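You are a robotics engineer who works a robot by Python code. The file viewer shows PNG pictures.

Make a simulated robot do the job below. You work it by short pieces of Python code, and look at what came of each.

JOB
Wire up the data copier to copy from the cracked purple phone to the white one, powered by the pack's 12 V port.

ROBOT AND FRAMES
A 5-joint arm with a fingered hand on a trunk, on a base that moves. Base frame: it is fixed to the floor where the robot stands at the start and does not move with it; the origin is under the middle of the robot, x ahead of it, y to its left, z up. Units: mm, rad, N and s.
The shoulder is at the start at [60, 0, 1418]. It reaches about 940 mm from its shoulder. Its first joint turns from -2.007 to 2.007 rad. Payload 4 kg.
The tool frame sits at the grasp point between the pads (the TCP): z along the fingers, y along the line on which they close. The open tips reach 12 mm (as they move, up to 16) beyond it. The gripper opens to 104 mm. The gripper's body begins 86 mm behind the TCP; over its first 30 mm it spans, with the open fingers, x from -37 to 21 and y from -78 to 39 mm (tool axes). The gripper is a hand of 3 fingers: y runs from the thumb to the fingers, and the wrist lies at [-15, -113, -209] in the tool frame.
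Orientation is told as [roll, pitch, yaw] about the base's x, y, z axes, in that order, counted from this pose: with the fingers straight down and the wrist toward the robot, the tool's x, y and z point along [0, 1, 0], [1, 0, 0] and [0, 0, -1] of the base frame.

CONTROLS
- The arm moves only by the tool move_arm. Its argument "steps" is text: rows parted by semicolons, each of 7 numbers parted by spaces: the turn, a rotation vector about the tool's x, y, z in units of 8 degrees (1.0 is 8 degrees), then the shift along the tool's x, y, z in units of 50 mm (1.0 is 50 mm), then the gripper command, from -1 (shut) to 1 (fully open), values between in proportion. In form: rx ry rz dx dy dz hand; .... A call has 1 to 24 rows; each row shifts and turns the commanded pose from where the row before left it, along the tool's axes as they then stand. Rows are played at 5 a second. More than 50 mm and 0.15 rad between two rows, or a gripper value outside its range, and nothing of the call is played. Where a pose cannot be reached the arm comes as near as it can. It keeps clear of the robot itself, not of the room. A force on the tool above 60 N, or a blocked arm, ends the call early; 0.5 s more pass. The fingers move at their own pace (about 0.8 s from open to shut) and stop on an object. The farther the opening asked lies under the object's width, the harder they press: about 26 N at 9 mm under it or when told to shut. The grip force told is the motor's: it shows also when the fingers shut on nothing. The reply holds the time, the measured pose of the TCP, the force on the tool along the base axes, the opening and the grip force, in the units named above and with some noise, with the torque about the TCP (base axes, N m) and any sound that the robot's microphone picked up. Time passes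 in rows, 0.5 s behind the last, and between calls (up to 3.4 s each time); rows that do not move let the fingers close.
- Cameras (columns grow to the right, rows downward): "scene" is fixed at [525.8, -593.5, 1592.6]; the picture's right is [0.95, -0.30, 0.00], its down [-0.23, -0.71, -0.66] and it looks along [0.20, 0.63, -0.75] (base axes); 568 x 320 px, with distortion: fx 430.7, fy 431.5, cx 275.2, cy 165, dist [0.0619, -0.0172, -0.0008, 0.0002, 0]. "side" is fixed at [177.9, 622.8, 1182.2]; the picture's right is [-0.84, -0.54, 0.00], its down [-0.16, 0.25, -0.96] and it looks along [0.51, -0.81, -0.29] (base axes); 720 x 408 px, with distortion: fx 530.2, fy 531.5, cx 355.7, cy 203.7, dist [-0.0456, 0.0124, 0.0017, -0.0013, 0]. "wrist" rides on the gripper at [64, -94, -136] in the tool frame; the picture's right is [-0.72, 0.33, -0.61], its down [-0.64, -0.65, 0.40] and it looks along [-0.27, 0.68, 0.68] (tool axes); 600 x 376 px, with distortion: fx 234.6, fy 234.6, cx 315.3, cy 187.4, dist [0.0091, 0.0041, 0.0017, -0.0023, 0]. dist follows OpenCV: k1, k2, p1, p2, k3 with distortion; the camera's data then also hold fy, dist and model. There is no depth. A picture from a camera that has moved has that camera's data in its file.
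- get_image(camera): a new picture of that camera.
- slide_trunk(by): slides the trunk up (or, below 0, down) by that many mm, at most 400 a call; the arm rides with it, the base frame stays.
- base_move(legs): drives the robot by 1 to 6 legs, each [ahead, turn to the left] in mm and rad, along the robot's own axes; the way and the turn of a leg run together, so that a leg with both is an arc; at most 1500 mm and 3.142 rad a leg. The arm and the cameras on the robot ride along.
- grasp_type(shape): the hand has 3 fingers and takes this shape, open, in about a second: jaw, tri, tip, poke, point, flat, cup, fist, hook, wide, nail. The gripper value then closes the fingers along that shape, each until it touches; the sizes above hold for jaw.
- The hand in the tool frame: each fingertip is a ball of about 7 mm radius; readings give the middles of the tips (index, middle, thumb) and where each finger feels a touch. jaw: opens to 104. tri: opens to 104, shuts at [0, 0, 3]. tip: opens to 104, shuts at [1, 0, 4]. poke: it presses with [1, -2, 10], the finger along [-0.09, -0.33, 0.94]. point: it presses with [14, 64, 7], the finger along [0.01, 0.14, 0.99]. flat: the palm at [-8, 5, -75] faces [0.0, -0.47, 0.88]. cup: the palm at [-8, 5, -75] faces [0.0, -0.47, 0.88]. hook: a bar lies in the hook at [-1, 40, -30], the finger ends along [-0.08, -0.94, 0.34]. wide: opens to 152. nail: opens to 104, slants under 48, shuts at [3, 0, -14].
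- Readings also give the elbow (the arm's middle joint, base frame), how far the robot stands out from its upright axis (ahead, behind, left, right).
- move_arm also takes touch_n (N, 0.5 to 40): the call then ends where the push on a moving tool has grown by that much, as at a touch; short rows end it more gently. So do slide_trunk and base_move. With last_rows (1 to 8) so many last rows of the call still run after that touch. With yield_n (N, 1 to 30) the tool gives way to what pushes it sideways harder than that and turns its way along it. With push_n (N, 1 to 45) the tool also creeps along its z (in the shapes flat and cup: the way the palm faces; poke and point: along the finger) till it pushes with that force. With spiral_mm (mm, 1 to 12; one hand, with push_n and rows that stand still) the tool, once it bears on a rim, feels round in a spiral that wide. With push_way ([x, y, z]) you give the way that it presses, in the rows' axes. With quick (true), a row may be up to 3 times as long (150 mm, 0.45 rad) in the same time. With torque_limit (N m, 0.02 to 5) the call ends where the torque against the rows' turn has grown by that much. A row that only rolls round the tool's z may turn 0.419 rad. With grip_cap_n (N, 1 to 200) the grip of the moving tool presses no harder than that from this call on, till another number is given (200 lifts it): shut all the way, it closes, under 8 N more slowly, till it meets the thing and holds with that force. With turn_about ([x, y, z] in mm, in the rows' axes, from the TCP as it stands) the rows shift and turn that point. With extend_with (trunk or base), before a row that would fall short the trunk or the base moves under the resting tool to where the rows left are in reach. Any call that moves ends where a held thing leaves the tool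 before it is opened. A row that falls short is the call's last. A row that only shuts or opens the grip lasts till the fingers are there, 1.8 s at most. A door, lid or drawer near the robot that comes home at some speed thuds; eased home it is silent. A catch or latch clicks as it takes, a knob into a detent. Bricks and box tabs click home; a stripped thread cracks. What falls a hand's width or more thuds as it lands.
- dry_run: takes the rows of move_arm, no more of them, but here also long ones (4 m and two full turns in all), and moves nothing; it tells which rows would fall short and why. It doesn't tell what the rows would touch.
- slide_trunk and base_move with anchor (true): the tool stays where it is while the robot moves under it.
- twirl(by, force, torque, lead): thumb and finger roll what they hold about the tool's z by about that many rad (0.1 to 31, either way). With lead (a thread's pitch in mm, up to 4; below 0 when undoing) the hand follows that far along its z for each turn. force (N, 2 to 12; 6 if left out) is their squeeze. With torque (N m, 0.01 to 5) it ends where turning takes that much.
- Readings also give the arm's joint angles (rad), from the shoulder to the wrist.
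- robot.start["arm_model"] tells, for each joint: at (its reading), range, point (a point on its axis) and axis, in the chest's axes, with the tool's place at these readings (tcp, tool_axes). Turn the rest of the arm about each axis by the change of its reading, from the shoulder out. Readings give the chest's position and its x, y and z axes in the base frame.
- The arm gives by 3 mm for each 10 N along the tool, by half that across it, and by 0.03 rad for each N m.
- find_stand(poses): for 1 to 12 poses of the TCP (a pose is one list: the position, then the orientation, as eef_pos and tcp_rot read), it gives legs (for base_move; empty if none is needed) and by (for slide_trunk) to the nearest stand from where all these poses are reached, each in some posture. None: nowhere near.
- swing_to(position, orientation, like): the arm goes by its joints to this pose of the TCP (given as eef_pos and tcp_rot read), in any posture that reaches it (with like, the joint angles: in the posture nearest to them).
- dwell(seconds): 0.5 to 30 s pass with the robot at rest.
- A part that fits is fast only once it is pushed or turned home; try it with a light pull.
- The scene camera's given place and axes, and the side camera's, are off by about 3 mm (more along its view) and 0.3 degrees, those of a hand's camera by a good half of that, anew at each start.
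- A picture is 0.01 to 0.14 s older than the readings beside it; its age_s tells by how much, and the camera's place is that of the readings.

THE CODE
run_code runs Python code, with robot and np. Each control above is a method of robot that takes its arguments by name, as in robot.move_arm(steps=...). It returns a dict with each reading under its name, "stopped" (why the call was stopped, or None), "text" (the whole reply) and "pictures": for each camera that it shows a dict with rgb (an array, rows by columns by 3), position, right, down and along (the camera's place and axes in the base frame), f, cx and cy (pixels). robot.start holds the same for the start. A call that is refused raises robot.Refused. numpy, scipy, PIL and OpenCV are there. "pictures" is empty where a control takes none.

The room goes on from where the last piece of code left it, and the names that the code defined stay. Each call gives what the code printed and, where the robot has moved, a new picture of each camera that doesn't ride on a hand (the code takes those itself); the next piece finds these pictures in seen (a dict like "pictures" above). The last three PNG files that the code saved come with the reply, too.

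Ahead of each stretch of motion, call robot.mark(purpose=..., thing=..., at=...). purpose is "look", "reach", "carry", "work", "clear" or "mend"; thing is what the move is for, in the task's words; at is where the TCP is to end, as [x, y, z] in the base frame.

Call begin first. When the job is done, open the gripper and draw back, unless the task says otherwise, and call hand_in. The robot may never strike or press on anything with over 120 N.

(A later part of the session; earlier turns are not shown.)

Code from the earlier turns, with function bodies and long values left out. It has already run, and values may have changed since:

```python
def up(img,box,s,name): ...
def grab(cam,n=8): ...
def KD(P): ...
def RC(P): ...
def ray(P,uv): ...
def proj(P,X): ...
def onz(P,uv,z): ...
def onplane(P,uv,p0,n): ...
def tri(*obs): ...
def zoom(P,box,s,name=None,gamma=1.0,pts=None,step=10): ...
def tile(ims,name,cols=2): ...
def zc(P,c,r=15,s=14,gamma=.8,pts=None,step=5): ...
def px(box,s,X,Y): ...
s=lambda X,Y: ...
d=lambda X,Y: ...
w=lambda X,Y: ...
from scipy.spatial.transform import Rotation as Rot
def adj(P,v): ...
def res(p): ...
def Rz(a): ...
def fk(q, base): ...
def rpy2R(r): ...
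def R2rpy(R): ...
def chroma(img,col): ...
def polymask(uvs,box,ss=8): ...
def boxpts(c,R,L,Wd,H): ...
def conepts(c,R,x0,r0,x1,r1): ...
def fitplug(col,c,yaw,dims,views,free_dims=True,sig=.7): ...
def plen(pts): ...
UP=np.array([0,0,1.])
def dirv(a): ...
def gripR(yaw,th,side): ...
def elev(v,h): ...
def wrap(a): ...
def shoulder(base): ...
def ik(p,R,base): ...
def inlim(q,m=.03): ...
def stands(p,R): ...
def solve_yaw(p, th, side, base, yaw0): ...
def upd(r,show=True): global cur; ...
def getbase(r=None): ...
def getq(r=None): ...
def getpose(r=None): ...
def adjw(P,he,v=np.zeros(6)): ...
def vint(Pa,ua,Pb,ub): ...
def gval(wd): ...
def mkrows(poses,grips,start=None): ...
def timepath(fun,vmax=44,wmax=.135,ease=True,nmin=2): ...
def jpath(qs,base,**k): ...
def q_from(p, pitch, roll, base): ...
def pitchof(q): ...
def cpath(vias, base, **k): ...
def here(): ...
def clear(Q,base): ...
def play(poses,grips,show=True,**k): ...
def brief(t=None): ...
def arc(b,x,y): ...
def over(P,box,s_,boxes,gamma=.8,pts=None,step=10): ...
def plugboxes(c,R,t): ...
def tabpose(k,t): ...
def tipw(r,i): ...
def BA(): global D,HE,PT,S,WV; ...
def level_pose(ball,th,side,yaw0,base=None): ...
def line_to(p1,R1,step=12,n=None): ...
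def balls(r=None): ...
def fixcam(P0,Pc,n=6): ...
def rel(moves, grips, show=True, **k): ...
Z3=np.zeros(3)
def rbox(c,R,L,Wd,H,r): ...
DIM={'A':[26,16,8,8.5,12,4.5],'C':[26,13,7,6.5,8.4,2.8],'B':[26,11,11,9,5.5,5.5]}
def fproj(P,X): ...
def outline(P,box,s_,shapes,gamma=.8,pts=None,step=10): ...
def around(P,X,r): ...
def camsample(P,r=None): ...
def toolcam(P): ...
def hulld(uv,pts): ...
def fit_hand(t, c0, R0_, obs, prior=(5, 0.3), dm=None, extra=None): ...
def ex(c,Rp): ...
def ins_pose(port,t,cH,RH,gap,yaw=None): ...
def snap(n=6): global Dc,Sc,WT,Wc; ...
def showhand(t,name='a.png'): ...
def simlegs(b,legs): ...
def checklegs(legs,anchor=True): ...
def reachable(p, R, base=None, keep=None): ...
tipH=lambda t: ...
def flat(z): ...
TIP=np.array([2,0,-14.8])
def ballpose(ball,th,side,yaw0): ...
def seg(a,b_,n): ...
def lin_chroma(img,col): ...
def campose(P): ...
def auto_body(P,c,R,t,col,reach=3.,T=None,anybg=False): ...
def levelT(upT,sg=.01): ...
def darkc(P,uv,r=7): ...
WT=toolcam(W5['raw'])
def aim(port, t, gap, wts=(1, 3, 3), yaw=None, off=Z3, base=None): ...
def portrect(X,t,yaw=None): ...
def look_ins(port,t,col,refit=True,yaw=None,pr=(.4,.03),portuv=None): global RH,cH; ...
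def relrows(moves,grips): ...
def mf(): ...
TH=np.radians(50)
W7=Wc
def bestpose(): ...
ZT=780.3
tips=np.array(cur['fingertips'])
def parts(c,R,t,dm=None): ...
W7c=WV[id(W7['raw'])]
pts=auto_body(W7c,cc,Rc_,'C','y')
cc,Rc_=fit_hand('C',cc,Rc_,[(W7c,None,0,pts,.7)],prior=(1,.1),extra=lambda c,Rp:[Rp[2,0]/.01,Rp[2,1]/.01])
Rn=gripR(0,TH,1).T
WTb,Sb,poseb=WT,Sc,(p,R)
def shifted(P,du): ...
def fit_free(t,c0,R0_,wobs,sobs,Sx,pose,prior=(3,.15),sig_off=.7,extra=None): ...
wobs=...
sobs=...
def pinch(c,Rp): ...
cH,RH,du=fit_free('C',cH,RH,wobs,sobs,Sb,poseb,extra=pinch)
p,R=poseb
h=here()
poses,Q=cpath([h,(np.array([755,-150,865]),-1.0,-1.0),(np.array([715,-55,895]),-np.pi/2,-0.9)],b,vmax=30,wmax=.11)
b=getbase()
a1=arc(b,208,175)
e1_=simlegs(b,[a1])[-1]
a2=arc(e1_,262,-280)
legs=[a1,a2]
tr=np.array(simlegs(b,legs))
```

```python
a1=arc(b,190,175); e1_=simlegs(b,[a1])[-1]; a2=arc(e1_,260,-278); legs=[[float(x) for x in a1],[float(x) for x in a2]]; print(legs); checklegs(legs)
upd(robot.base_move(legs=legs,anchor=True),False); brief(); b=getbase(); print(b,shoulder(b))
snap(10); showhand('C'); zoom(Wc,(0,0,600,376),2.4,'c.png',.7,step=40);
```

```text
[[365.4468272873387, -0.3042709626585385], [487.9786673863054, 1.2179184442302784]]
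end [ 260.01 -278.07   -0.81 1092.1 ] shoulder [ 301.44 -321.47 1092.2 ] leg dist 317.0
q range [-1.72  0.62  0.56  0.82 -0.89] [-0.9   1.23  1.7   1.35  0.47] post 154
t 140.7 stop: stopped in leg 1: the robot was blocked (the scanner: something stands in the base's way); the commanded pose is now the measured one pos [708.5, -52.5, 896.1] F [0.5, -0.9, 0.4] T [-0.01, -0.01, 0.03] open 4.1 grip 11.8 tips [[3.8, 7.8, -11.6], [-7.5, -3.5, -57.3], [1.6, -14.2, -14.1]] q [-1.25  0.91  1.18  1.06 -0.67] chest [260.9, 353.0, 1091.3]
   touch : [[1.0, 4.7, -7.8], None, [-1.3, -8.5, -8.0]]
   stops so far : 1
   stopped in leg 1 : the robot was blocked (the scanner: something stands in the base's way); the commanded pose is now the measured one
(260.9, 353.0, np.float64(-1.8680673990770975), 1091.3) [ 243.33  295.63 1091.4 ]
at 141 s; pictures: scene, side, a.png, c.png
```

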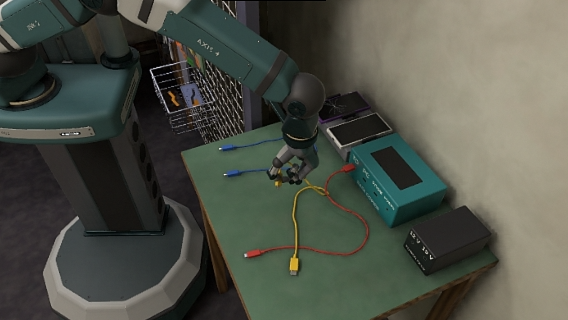

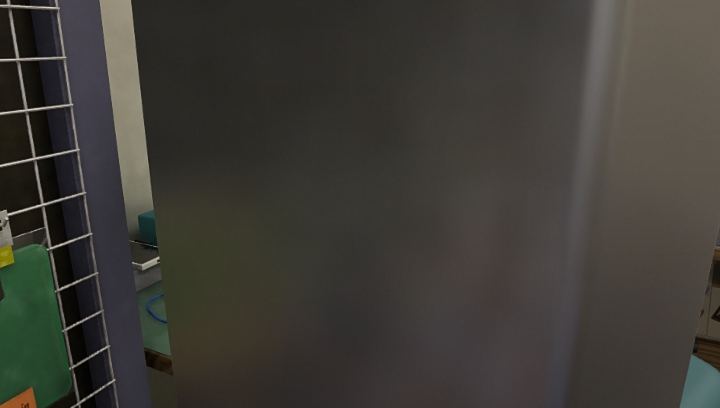

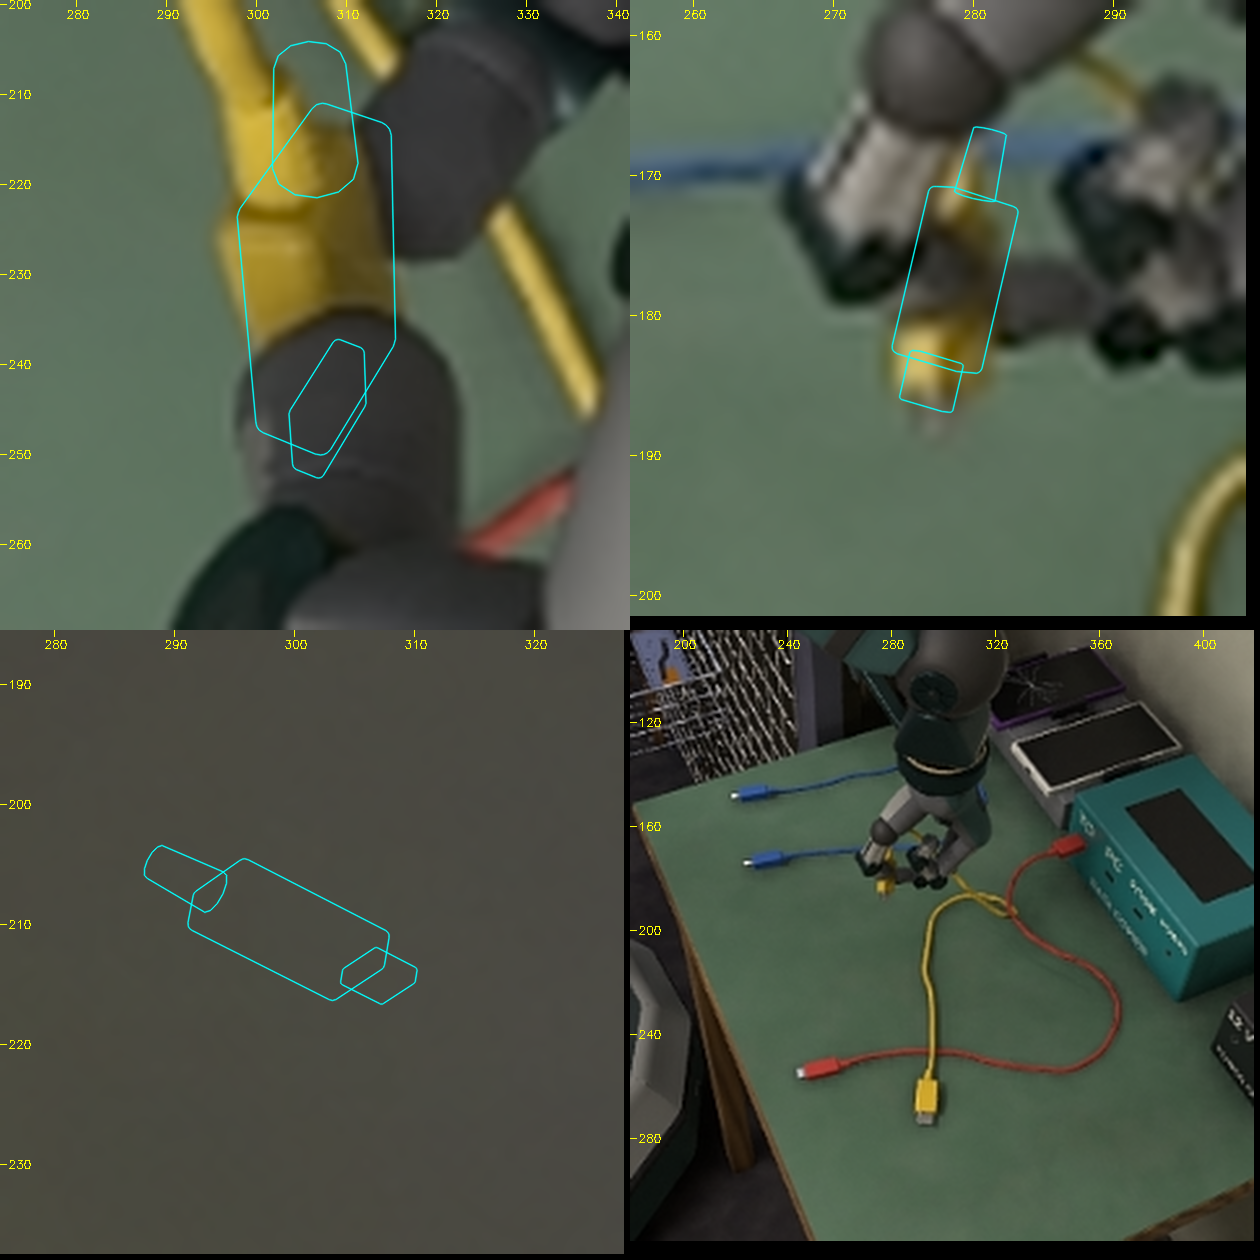

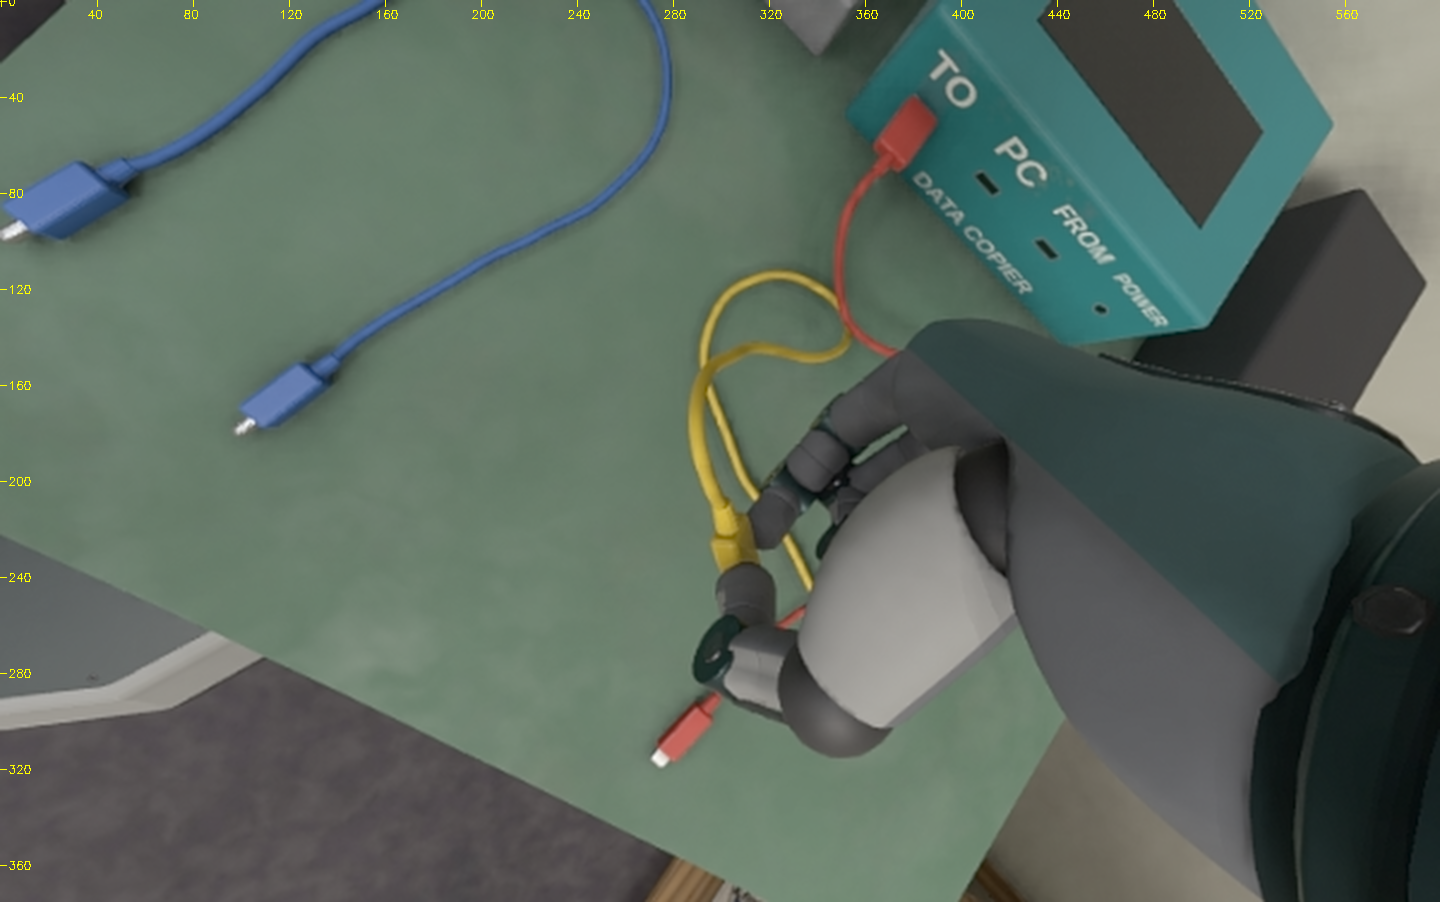

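```python
OBS={'legFL':[(549,216),(549,184)],'legFR':[(609,-316),(612,-348)],'stool':[(517,-474)],'bench':[(x,-597-(521-x)*.115) for x in range(0,530,30)]}
def footprint(b_):
    out={}
    for k,pts in OBS.items():
        m=1e9
        for pt in pts:
            v=Rz(-b_[2])[:2,:2]@(np.array(pt)-b_[:2]); m=min(m,np.hypot(*v)-286,np.hypot(v[0],abs(v[1])-236)-90)
        out[k]=m
    return out
def checkbase(legs):
    tr=simlegs(getbase(),legs); f=[footprint(np.array(t)) for t in tr]; print({k:round(min(x[k] for x in f)) for k in OBS},'end',{k:round(v) for k,v in f[-1].items()})
print(footprint(np.array(b)))
robot.mark(purpose='mend',thing='yellow cable, C plug',at=getpose()[0].round().tolist())
l0=[[-60,.35],[0,-.68]]; e1_=simlegs(b,l0)[-1]; a2=[float(x) for x in arc(e1_,260,-280)]; print(a2); checklegs(l0+[a2]); checkbase(l0+[a2])
upd(robot.base_move(legs=l0,anchor=True),False); print(cur['stopped'],getbase())
if not cur['stopped']:
    robot.mark(purpose='carry',thing='yellow cable, C plug',at=[880,195,822])
    a2=[float(x) for x in arc(getbase(),260,-280)]; checkbase([a2])
    upd(robot.base_move(legs=[a2],anchor=True),False); brief(); b=getbase(); print(b,shoulder(b),footprint(np.array(b)))
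snap(10); showhand('C')
```

```text
{'legFL': np.float64(2.232592401829365), 'legFR': np.float64(468.144952910248), 'stool': np.float64(579.7460424396984), 'bench': np.float64(687.5718336234877)}
[738.0144489027476, 1.2309078409524137]
end [ 260.   -280.11   -0.97 1091.3 ] shoulder [ 294.06 -329.51 1091.4 ] leg dist 319.0
q range [-1.5   0.64  0.79  0.84 -0.77] [-0.79  1.11  1.66  1.24  0.48] post 183
{'legFL': 6, 'legFR': 65, 'stool': 36, 'bench': 59} end {'legFL': 253, 'legFR': 65, 'stool': 36, 'bench': 59}
None (268.9, 411.5, np.float64(-2.1924756619596435), 1092.9)
{'legFL': 18, 'legFR': 65, 'stool': 36, 'bench': 59} end {'legFL': 255, 'legFR': 65, 'stool': 36, 'bench': 59}
t 158.4 stop: stopped in leg 1: the held thing left the tool; the commanded pose is now the measured one pos [717.1, -30.0, 895.8] F [-0.4, 0.8, 0.5] T [0.0, 0.04, 0.0] open 0.3 grip 8.1 tips [[4.2, 2.8, -14.1], [-9.5, -4.1, -51.9], [1.9, -6.6, -15.4]] q [-1.5   0.9   1.19  1.06 -0.29] chest [160.3, 141.4, 1093.0]
   heard : thud
   stops so far : 1
   stopped in leg 1 : the held thing left the tool; the commanded pose is now the measured one
(160.3, 141.4, np.float64(-1.701067971683557), 1093.0) [ 152.51   81.91 1093.1 ] {'legFL': np.float64(81.16840195809601), 'legFR': np.float64(354.7389874199945), 'stool': np.float64(425.3030648043068), 'bench': np.float64(488.82494876262217)}
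at 158 s; pictures: scene, side, a.png
```

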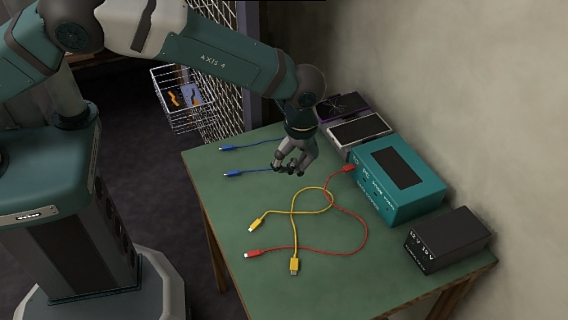

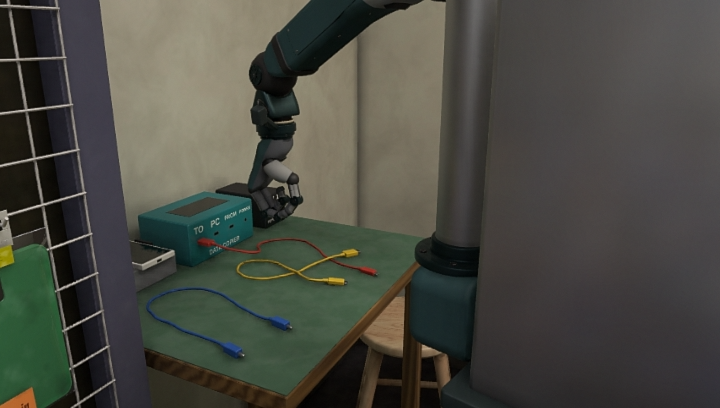

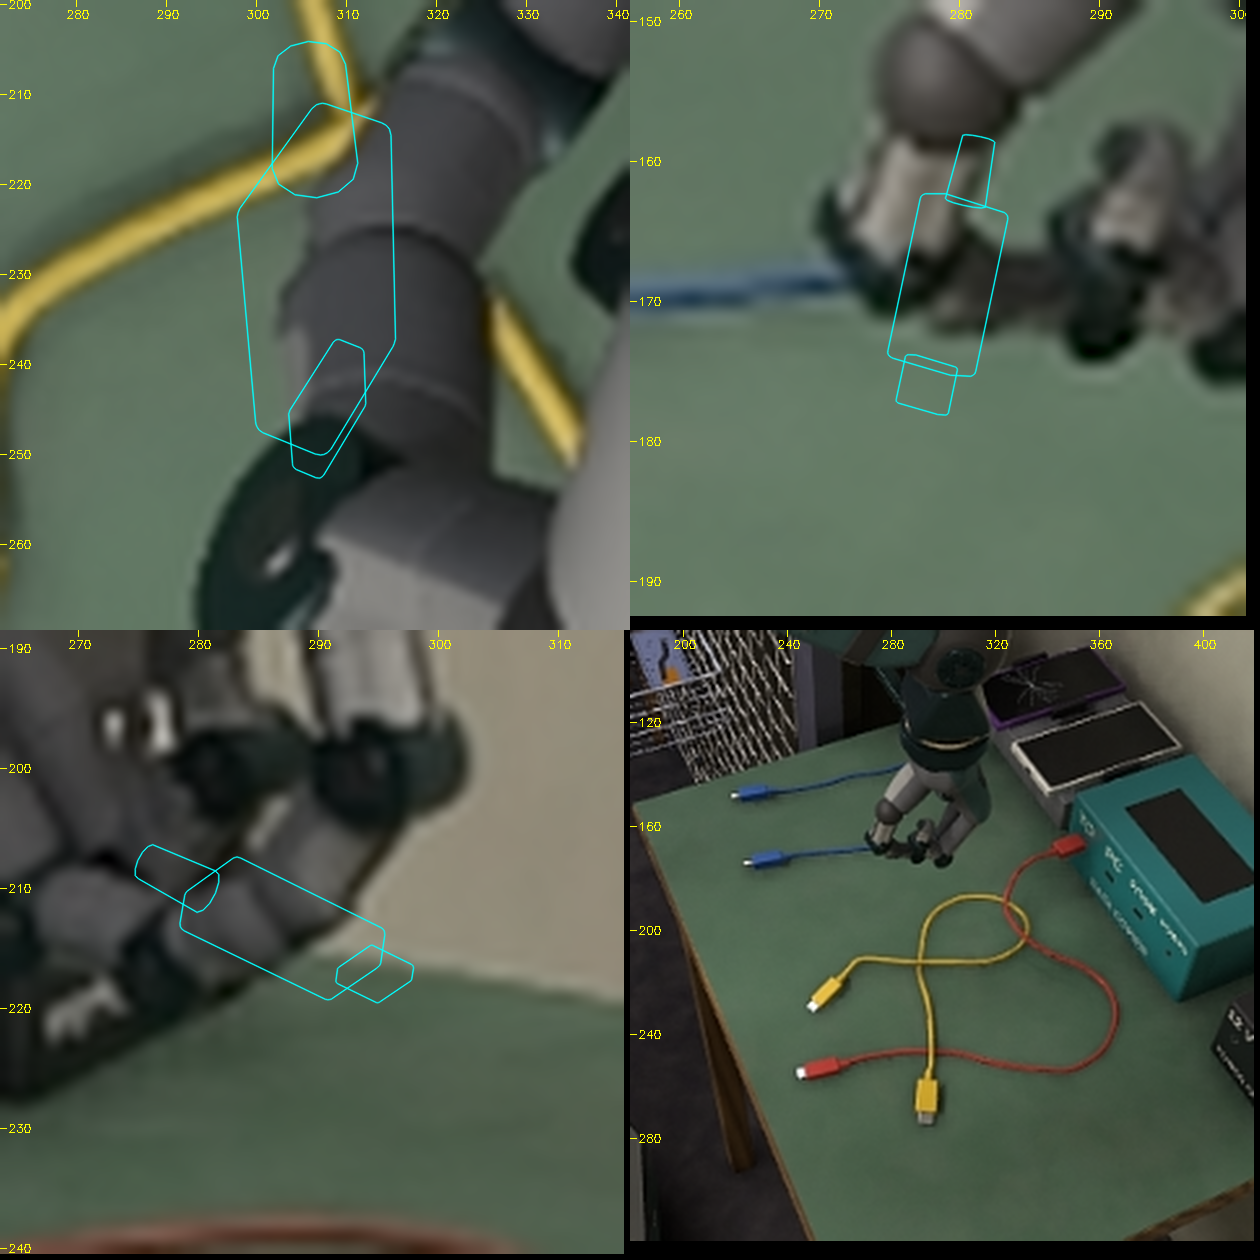

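```python
def locate(k,t,col,uv,yaw,views):
    c=onz(Sc,uv,ZT+DIM[t][2])-[0,0,DIM[t][2]/2]; R=Rz(np.radians(yaw))
    for it in range(3):
        obs=[(P,None,0,auto_body(P,c,R,t,col,reach=2.5 if P is not Wc else 4),.6) for P in views]; obs=[o for o in obs if len(o[3])>3]
        c,R=fit_hand(t,c,R,obs,prior=(4,.3),extra=flat(ZT+DIM[t][2]/2))
    yw=np.arctan2(R[1,0],R[0,0]); print(k,c,np.degrees(yw),[len(o[3]) for o in obs])
    tile([outline(P,around(P,c,r),600//(2*r),parts(c,R,t),step=5) for P,r in zip(views,[20 if P is not Wc else 30 for P in views])],'a.png',3)
    return c,yw
cY,yawY=locate('yC','C','y',(255.5,223.5),-150,[Sc,Dc,Wc])
for bb in [(260,-280,-.97),(275,-285,-.85),(280,-240,-.7)]:
  for th in(46,50):
    best=None
    for z in range(1040,1160,10):
        R=gripR(np.radians(175),np.radians(th),1); p,R,e=reachable(cY+[3,0,5]-R@TIP,R,(*bb,z),TIP); q=ik(p,R,(*bb,z))[0]
        if q is not None and(best is None or abs(q[3])<abs(best[2][3])): best=(z,round(175+e),q)
    print(bb,th,best,{k:round(v) for k,v in footprint(np.array(bb)).items()})
zoom(Wc,(0,0,600,376),2.4,'c.png',.7,step=40);
```

```text
fit [-0.9  -1.17  0.47] [ 0.    0.02 -1.56] sd [0.24 0.18 0.13] [0.17 0.17 0.97] rms 1.15
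fit [-0.36 -0.21 -0.  ] [ 0.   -0.01 -0.25] sd [0.22 0.17 0.13] [0.17 0.17 0.93] rms 1.14
fit [-0.07 -0.04 -0.  ] [-0.   -0.    0.03] sd [0.22 0.17 0.13] [0.17 0.17 0.94] rms 1.14
yC [651.66 -64.43 784.07] -151.76959338262802 [19, 23, 36]
(260, -280, -0.97) 46 (1150, 168, array([-1.57,  1.43,  0.93,  1.77,  2.1 ])) {'legFL': 254, 'legFR': 65, 'stool': 36, 'bench': 59}
(260, -280, -0.97) 50 (1140, 170, array([-1.57,  1.45,  0.87,  1.85,  2.04])) {'legFL': 254, 'legFR': 65, 'stool': 36, 'bench': 59}
(275, -285, -0.85) 46 (1150, 170, array([-1.48,  1.38,  1.05,  1.7 ,  2.1 ])) {'legFL': 238, 'legFR': 49, 'stool': 21, 'bench': 52}
(275, -285, -0.85) 50 (1150, 171, array([-1.48,  1.42,  0.97,  1.78,  2.04])) {'legFL': 238, 'legFR': 49, 'stool': 21, 'bench': 52}
(280, -240, -0.7) 46 (1150, 165, array([-1.24,  1.28,  1.28,  1.57,  2.1 ])) {'legFL': 180, 'legFR': 52, 'stool': 47, 'bench': 96}
(280, -240, -0.7) 50 (1150, 166, array([-1.24,  1.32,  1.22,  1.63,  2.04])) {'legFL': 180, 'legFR': 52, 'stool': 47, 'bench': 96}
at 158 s; pictures: a.png, c.png
```

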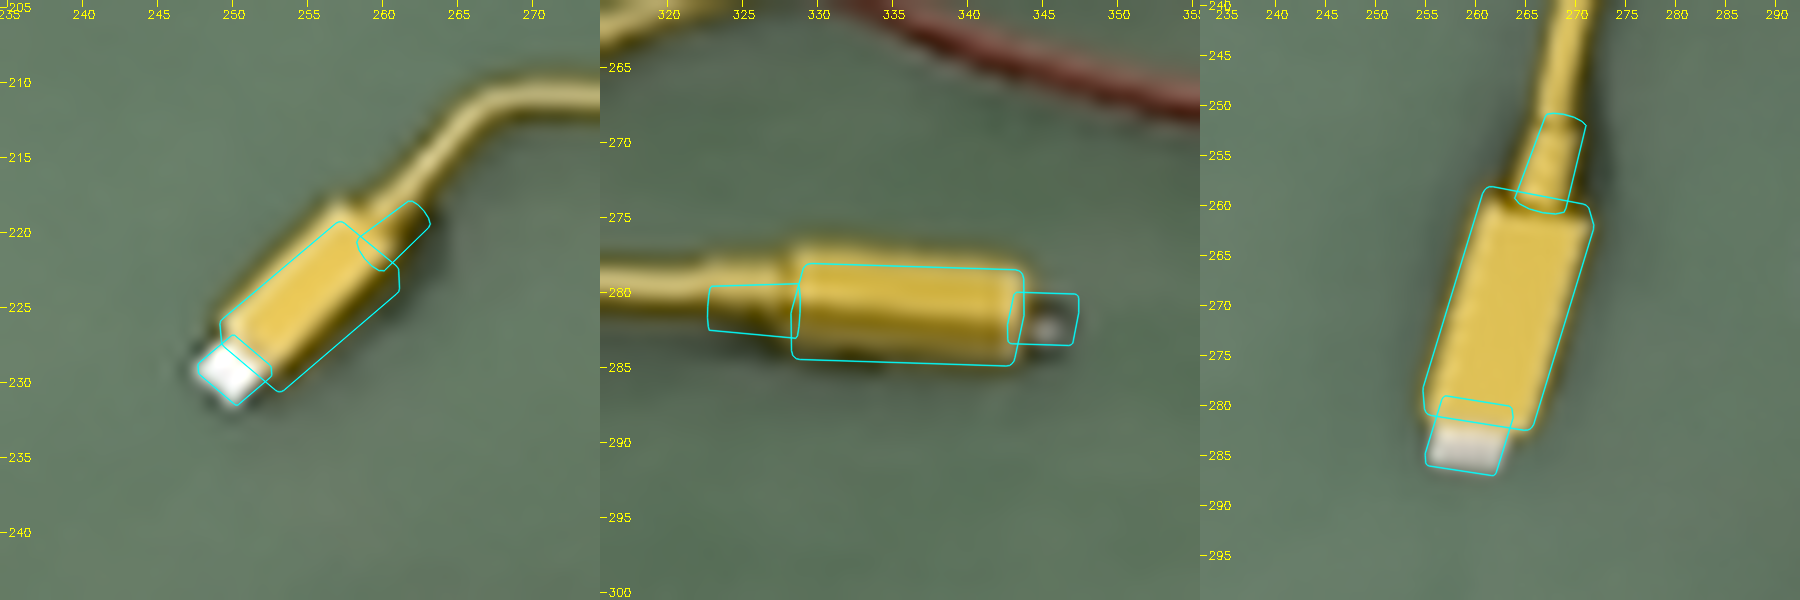

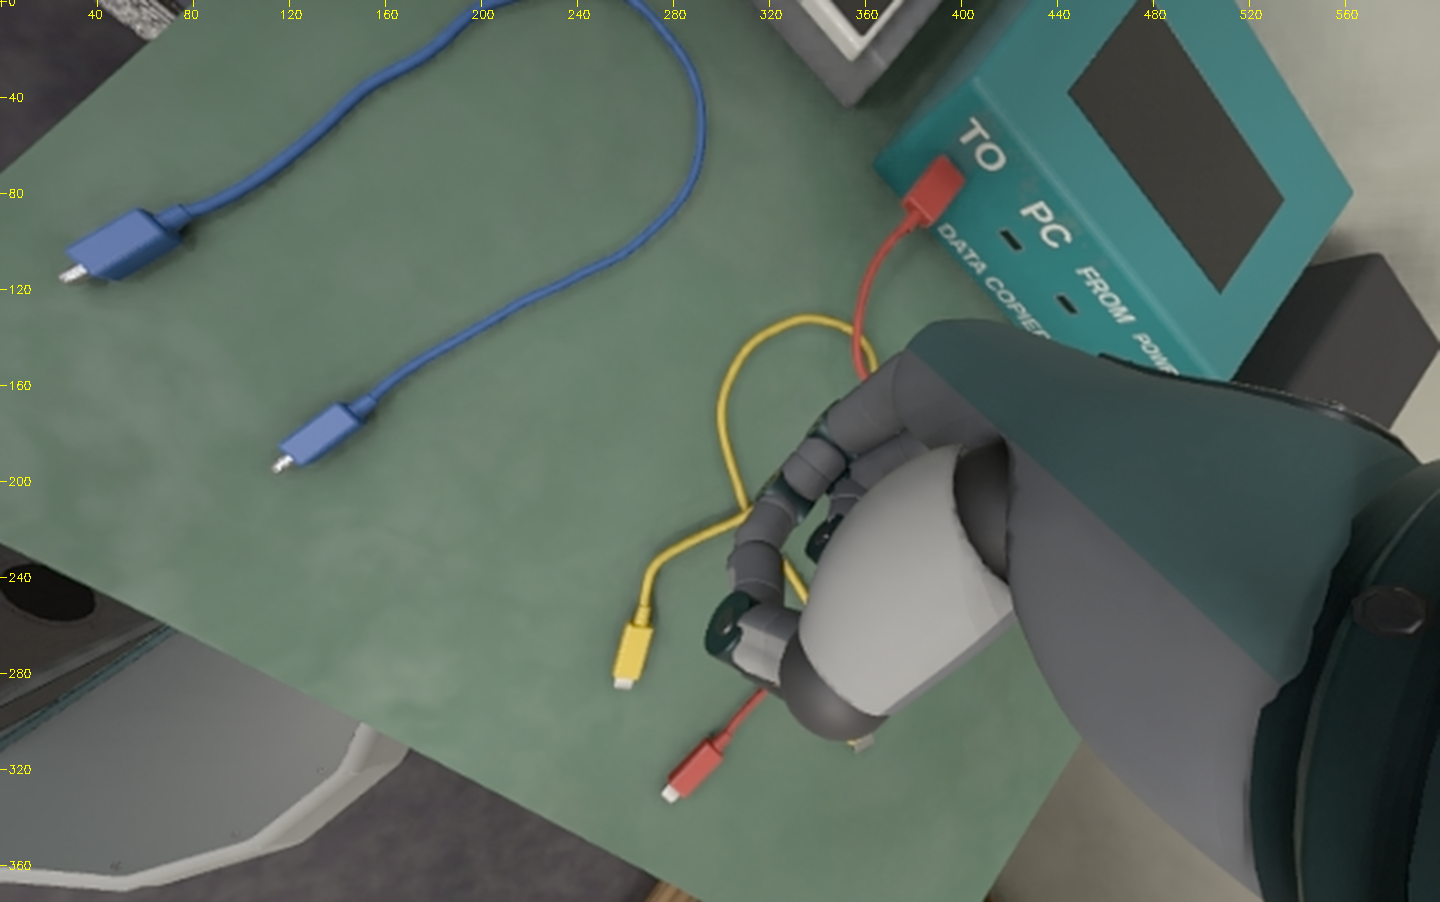

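```python
robot.mark(purpose='mend',thing='yellow cable, C plug',at=[640,-62,782])
a2=[float(x) for x in arc(getbase(),266,-286)]; print(a2); checkbase([a2])
e_=simlegs(getbase(),[a2]); print([fk(getq(),t)[0].round().tolist() for t in e_[::5]+e_[-1:]])
upd(robot.base_move(legs=[a2]),False); brief(); b=getbase(); print(b,shoulder(b),footprint(np.array(b)))
snap(8); zoom(Wc,(0,0,600,376),2.4,'c.png',.7,step=40);
```

```text
[450.6376745393145, 0.7454325940466529]
{'legFL': 89, 'legFR': 58, 'stool': 28, 'bench': 52} end {'legFL': 256, 'legFR': 58, 'stool': 28, 'bench': 52}
[[720.0, -32.0, 897.0], [739.0, -37.0, 897.0], [758.0, -40.0, 897.0], [777.0, -38.0, 897.0], [791.0, -35.0, 897.0]]
t 161.5 stop: None pos [791.1, -33.5, 896.3] F [0.6, -0.4, 1.4] T [0.0, -0.01, -0.01] open 0.3 grip 12.0 tips [[4.2, 2.8, -14.1], [-9.0, -3.2, -58.6], [1.9, -6.6, -15.4]] q [-1.5   0.9   1.19  1.06 -0.29] chest [267.7, -286.2, 1092.4]
   stops so far : 1
(267.7, -286.2, np.float64(-0.9529183227303386), 1092.4) [ 302.46 -335.11 1092.5 ] {'legFL': np.float64(255.13850608739637), 'legFR': np.float64(56.59849678596089), 'stool': np.float64(26.120697807755164), 'bench': np.float64(51.76295863371399)}
at 161 s; pictures: scene, side, c.png
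```

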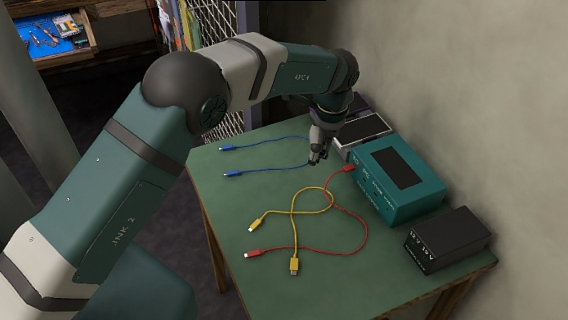

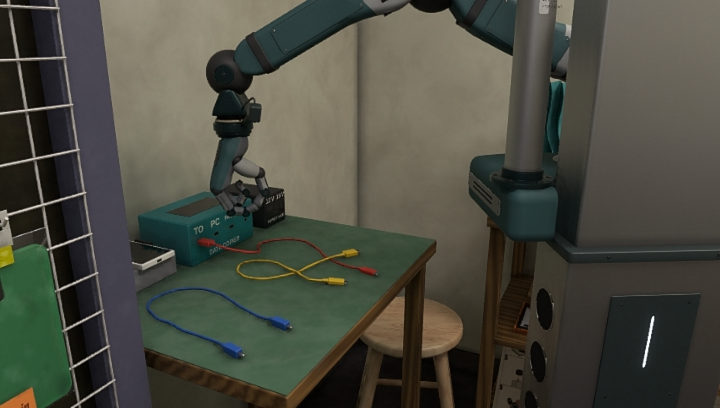

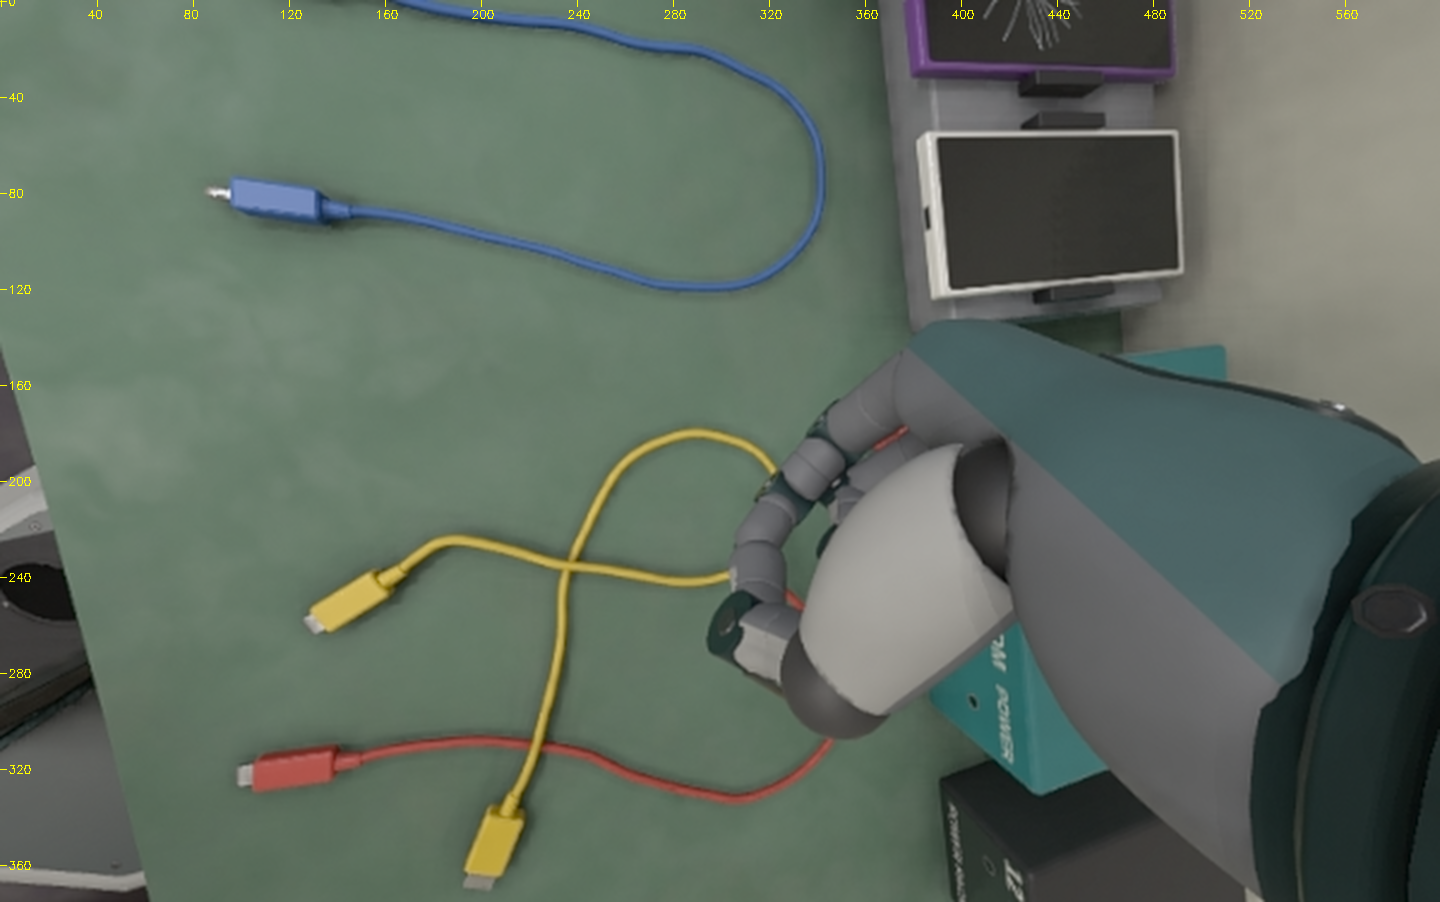

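```python
b=getbase(); TH=np.radians(50); ZT=780.3
pa=ballpose([650,-64.5,ZT+9.3+22],TH,1,np.radians(170)); qa=ik(*pa,b)[0]
pb=ballpose([650,-64.5,ZT+9.3+1.2],TH,1,np.radians(170)); pc=ballpose([651.5,-45,ZT+9.3+1.2],TH,1,np.radians(170)); print(qa,ik(*pb,b)[0],ik(*pc,b)[0])
h=here()
poses,Q=cpath([h,(np.array([720,-50,875]),-1.9,1.0),(pa[0],pitchof(qa),qa[4])],b,vmax=40)
print(len(poses),clear(Q,b),min((p+R@[64,-94,-136])[2] for p,R in poses)-ZT,np.array([fk(q,b)[2][3] for q in Q]).round()[::4])
play(poses,gval(30),grip_cap_n=5)
snap(8); p,R=bestpose(); off=p-getpose()[0]
c1,y1=locate('yC','C','y',fproj(Sc,cY[None]+[0,0,3])[0],208,[Wc,Dc])
print('tips',[Rz(y1).T@(p+R@np.array(cur['fingertips'][i])-c1) for i in(0,2)])
```

```text
[-1.58  1.25  1.08  1.85  2.04] [-1.58  1.3   1.04  1.84  2.04] [-1.61  1.34  0.94  1.89  2.04]
20 (182, 'lim', array([0.38, 1.17, 1.04, 0.16, 0.96])) 61.71199818924697 [[ 827.  -20. 1131.]
 [ 821.  -36. 1122.]
 [ 814.  -42. 1104.]
 [ 806.  -33. 1073.]
 [ 806.   -0. 1007.]]
t 165.9 stop: None pos [638.5, -63.1, 802.7] F [1.0, -0.1, 0.0] T [-0.01, -0.02, 0.01] open 29.3 grip 0.1 tips [[2.0, 22.6, -12.4], [-8.7, -3.4, -47.1], [2.2, -22.5, -14.5]] q [-1.58  1.25  1.07  1.85  2.04] chest [267.7, -286.3, 1092.5]
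   joints allow a turn about the tool's z of : [0.0, 0.0]
   stops so far : 1
   err [ 0.98 -0.51 -0.92] [ 0.03 -0.16 -0.14]
eef [638.5 -63.1 802.7] cam [637.97 -61.6  802.73] fk [639.06 -62.8  803.61]
fit [-3.06 -0.04  0.97] [ 0.05 -0.06  2.7 ] sd [0.32 0.19 0.11] [0.17 0.17 0.56] rms 1.44
fit [-0.37 -0.21 -0.06] [-0.    0.06  0.31] sd [0.34 0.19 0.11] [0.17 0.17 0.55] rms 1.37
fit [ 0.   -0.01 -0.01] [-0.   -0.01 -0.06] sd [0.34 0.19 0.11] [0.17 0.17 0.55] rms 1.36
yC [648.26 -64.57 784.5 ] -149.0417834709551 [41, 23]
tips [array([13.65, 17.2 , 24.66]), array([-16.55, -16.34,  25.91])]
at 166 s; pictures: scene, side, a.png
```

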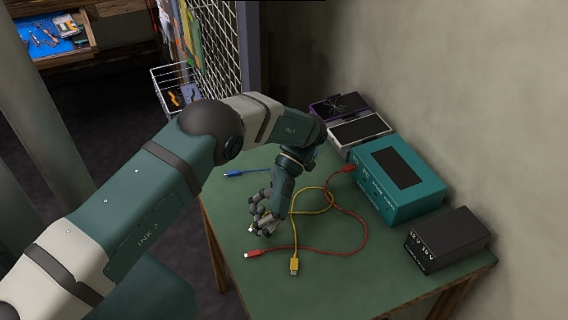

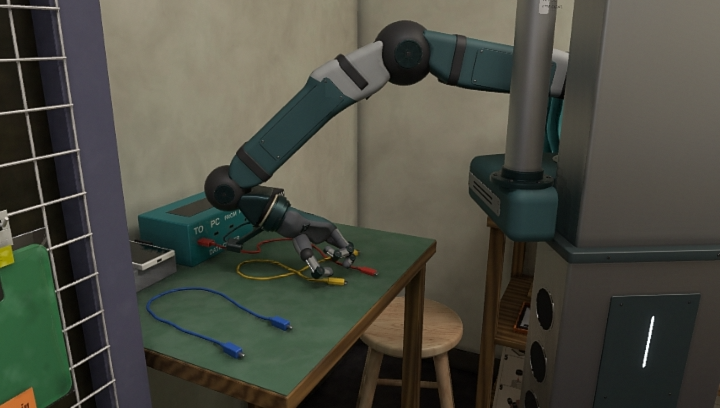

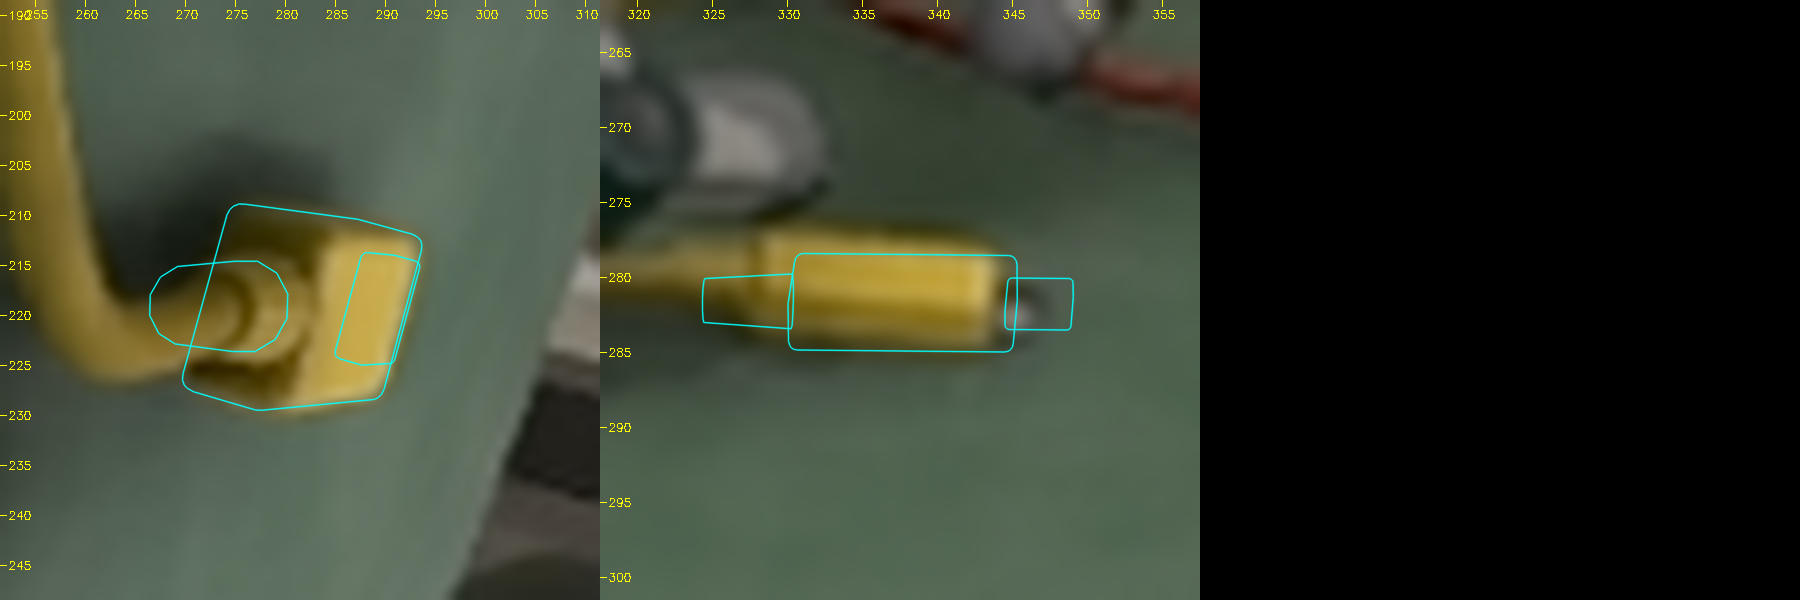

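```python
play(seg(getpose(),pb,3)+seg(pb,pc,6),gval(30))
snap(8); p,R=bestpose()
tile([zoom(Wc,(265,175,355,275),6,gamma=.6),zoom(Sc,around(Sc,balls(),22),14,gamma=.7),zoom(Dc,around(Dc,balls(),30),10,gamma=.7)],'a.png',3)
```

```text
t 168.1 stop: None pos [638.7, -44.1, 784.7] F [0.4, 0.3, 0.0] T [0.01, 0.03, -0.01] open 29.2 grip 0.0 tips [[2.0, 22.6, -12.4], [-8.7, -3.4, -47.1], [2.2, -22.5, -14.5]] q [-1.61  1.34  0.94  1.89  2.04] chest [267.8, -286.3, 1092.4]
   joints allow a turn about the tool's z of : [0.0, 0.0]
   stops so far : 1
   err [-0.27 -0.6   1.88] [0.01 0.08 0.15]
eef [638.7 -44.1 784.7] cam [636.85 -42.21 783.55] fk [638.84 -42.71 784.61]
at 168 s; pictures: scene, side, a.png
```

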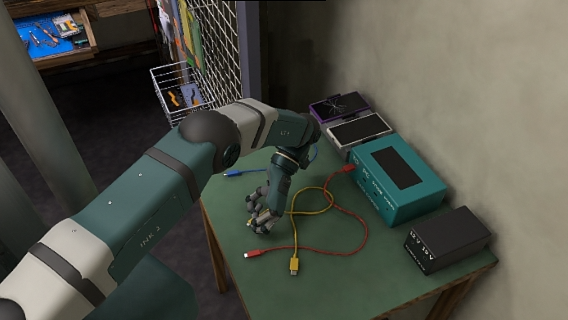

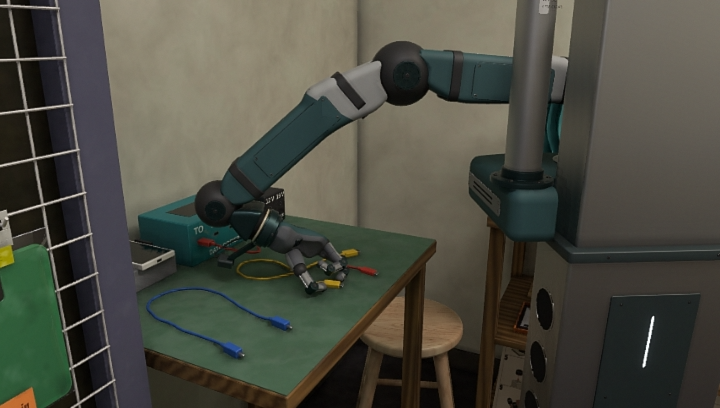

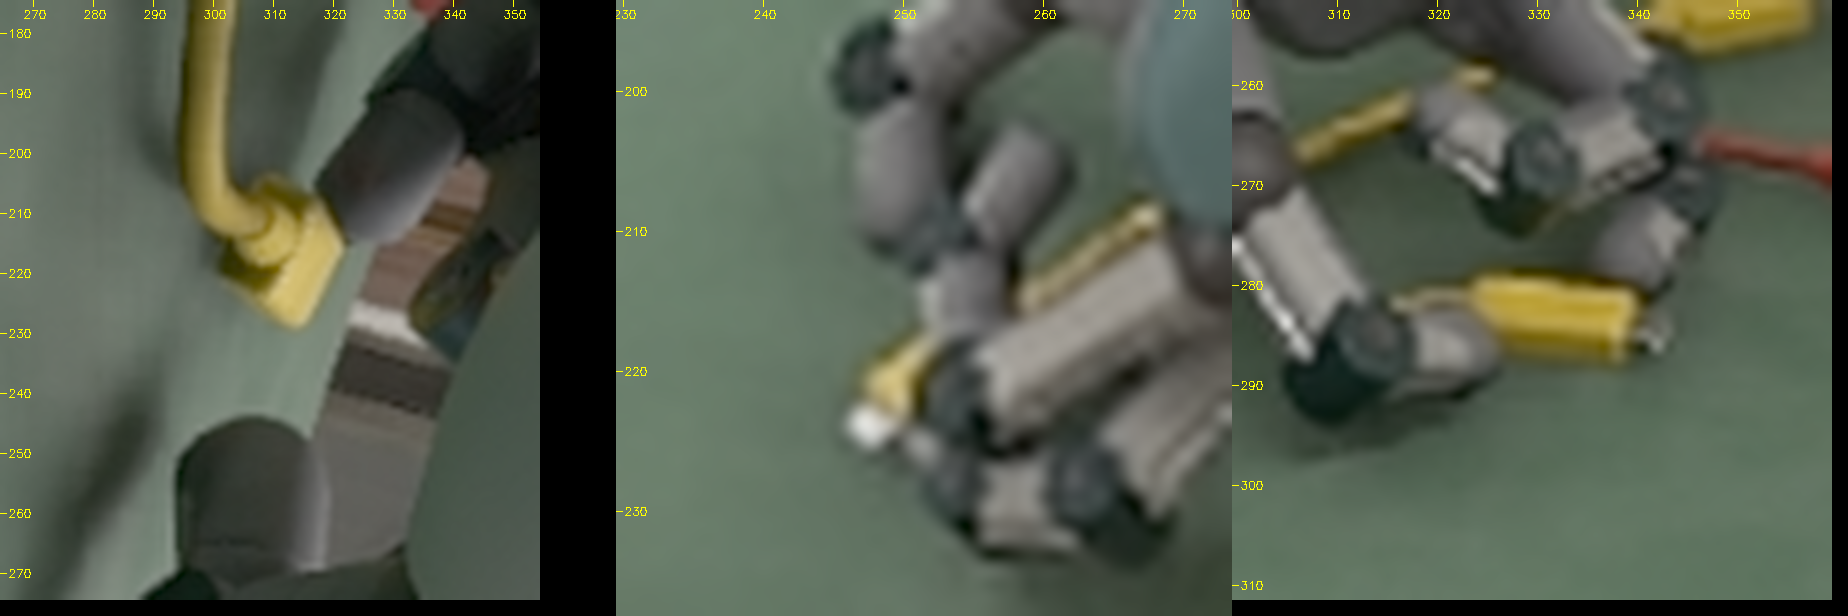

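```python
c0=tri((Wc,(311.5,217)),(Dc,(331,283.5)))[0]; print(c0)
R0p=Rot.from_euler('ZYX',[200,8,20],degrees=True).as_matrix()
obs=[(Wc,None,[-12.8,0,0],(309.3,214.5),.7),(Wc,None,[-22.8,0,0],(305.5,213.5),1.0),
 (Wc,None,0,[(301,219),(305,223),(310,227),(314,229),(317,224),(321,217),(319,211),(315,206.5),(310,203.5)],.6),
 (Dc,None,0,[(324,280),(328,279),(334,280),(339.5,281.5),(339,286.5),(334,287.3),(328,286.7)],.5),(Dc,None,[19.3,0,0],(342.7,285),.6),(Sc,None,[17,0,1.4],(247.5,223.8),.5)]
c1,R1=fit_hand('C',c0,R0p,obs,prior=(5,.5)); print(c1,np.degrees(Rot.from_matrix(R1).as_euler('ZYX')))
print('tips',[R1.T@(p+R@np.array(cur['fingertips'][i])-c1) for i in(0,2)],'mid',Rz(np.radians(170)).T@(p+R@np.array(cur['fingertips'])[[0,2]].mean(0)-c1))
tile([outline(P,around(P,c1,r),600//(2*r),parts(c1,R1,'C'),step=5,gamma=.7) for P,r in zip([Wc,Sc,Dc],[25,15,20])],'a.png',3)
```

```text
[652.11 -50.06 785.92]
fit [-0.76 -0.44  0.22] [-6.46 -4.72  6.88] sd [0.36 0.26 0.19] [3.08 0.87 0.98] rms 0.65
[651.35 -50.5  786.14] [-154.79    1.47   13.96]
tips [array([11.8 , 13.23,  1.57]), array([-13.51, -22.91,  11.11])] mid [ 3.  -5.5  5. ]
at 168 s; pictures: a.png
```

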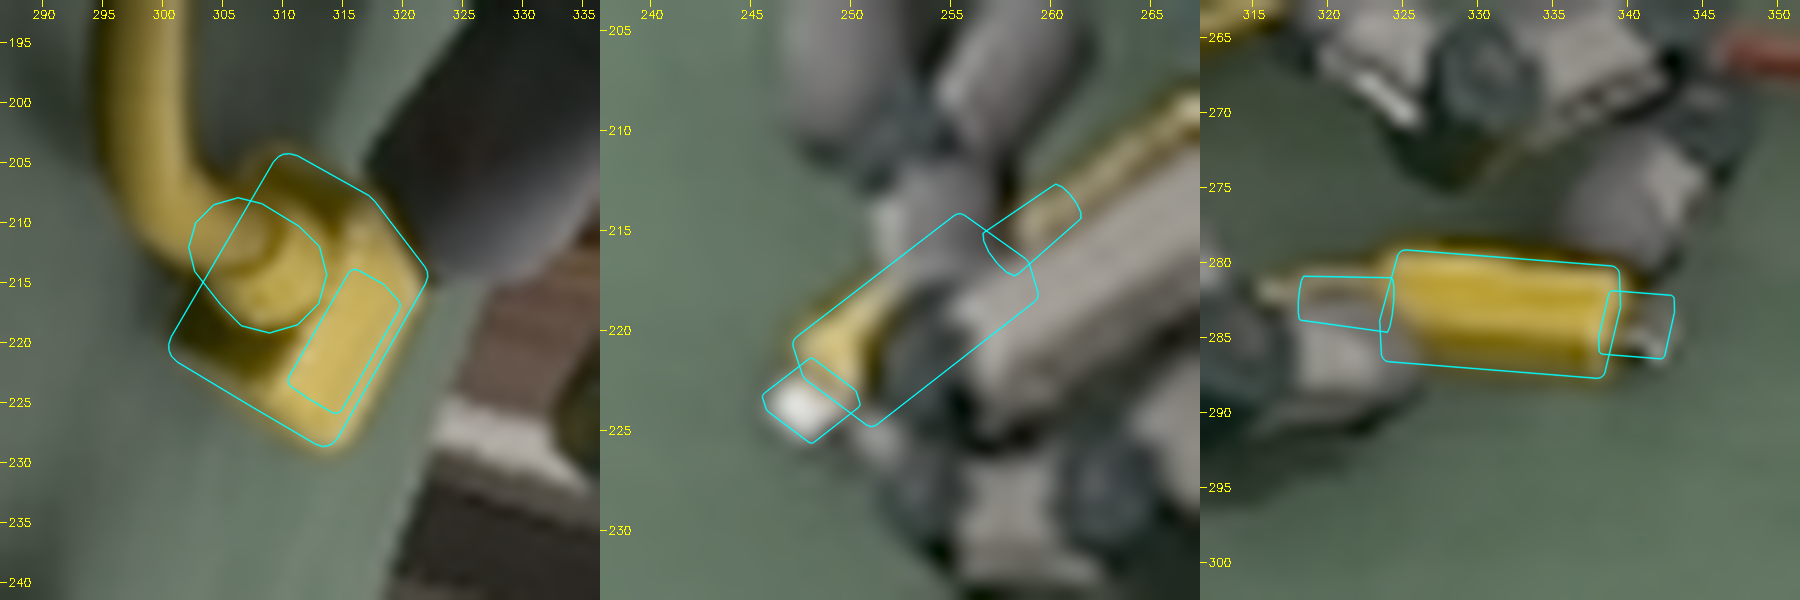

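```python
rel([-2*dirv(np.radians(170))-1.5*UP,Z3,Z3,Z3],gval(28),push_n=3,push_way=-UP,show=False); print(cur['stopped'],cur.get('mean force'))
rel([Z3]*4,-1,push_n=3,push_way=-UP,grip_cap_n=5)
snap(8); p,R=bestpose()
tile([zoom(Wc,(265,175,355,275),6,gamma=.6),zoom(Sc,around(Sc,balls(),22),14,gamma=.7),zoom(Dc,around(Dc,balls(),30),10,gamma=.7)],'a.png',3)
```

```text
None [-0.39, -0.24, 1.75]
t 170.7 stop: None pos [639.9, -42.9, 782.0] F [0.4, -1.6, 4.2] T [-0.06, -0.03, -0.01] open 14.9 grip 0.0 tips [[3.8, 9.4, -13.9], [-8.7, -3.4, -47.1], [1.7, -21.4, -14.9]] q [-1.61  1.35  0.92  1.9   2.04] chest [267.5, -286.6, 1092.4]
   mean force : [-0.17, -1.78, 4.52]
   touch : [[6.5, 5.7, -6.2], None, None]
   joints allow a turn about the tool's z of : [0.0, 0.0]
   stops so far : 1
eef [639.9 -42.9 782. ] cam [639.27 -42.46 780.89] fk [640.39 -42.75 782.15]
at 171 s; pictures: scene, side, a.png
```

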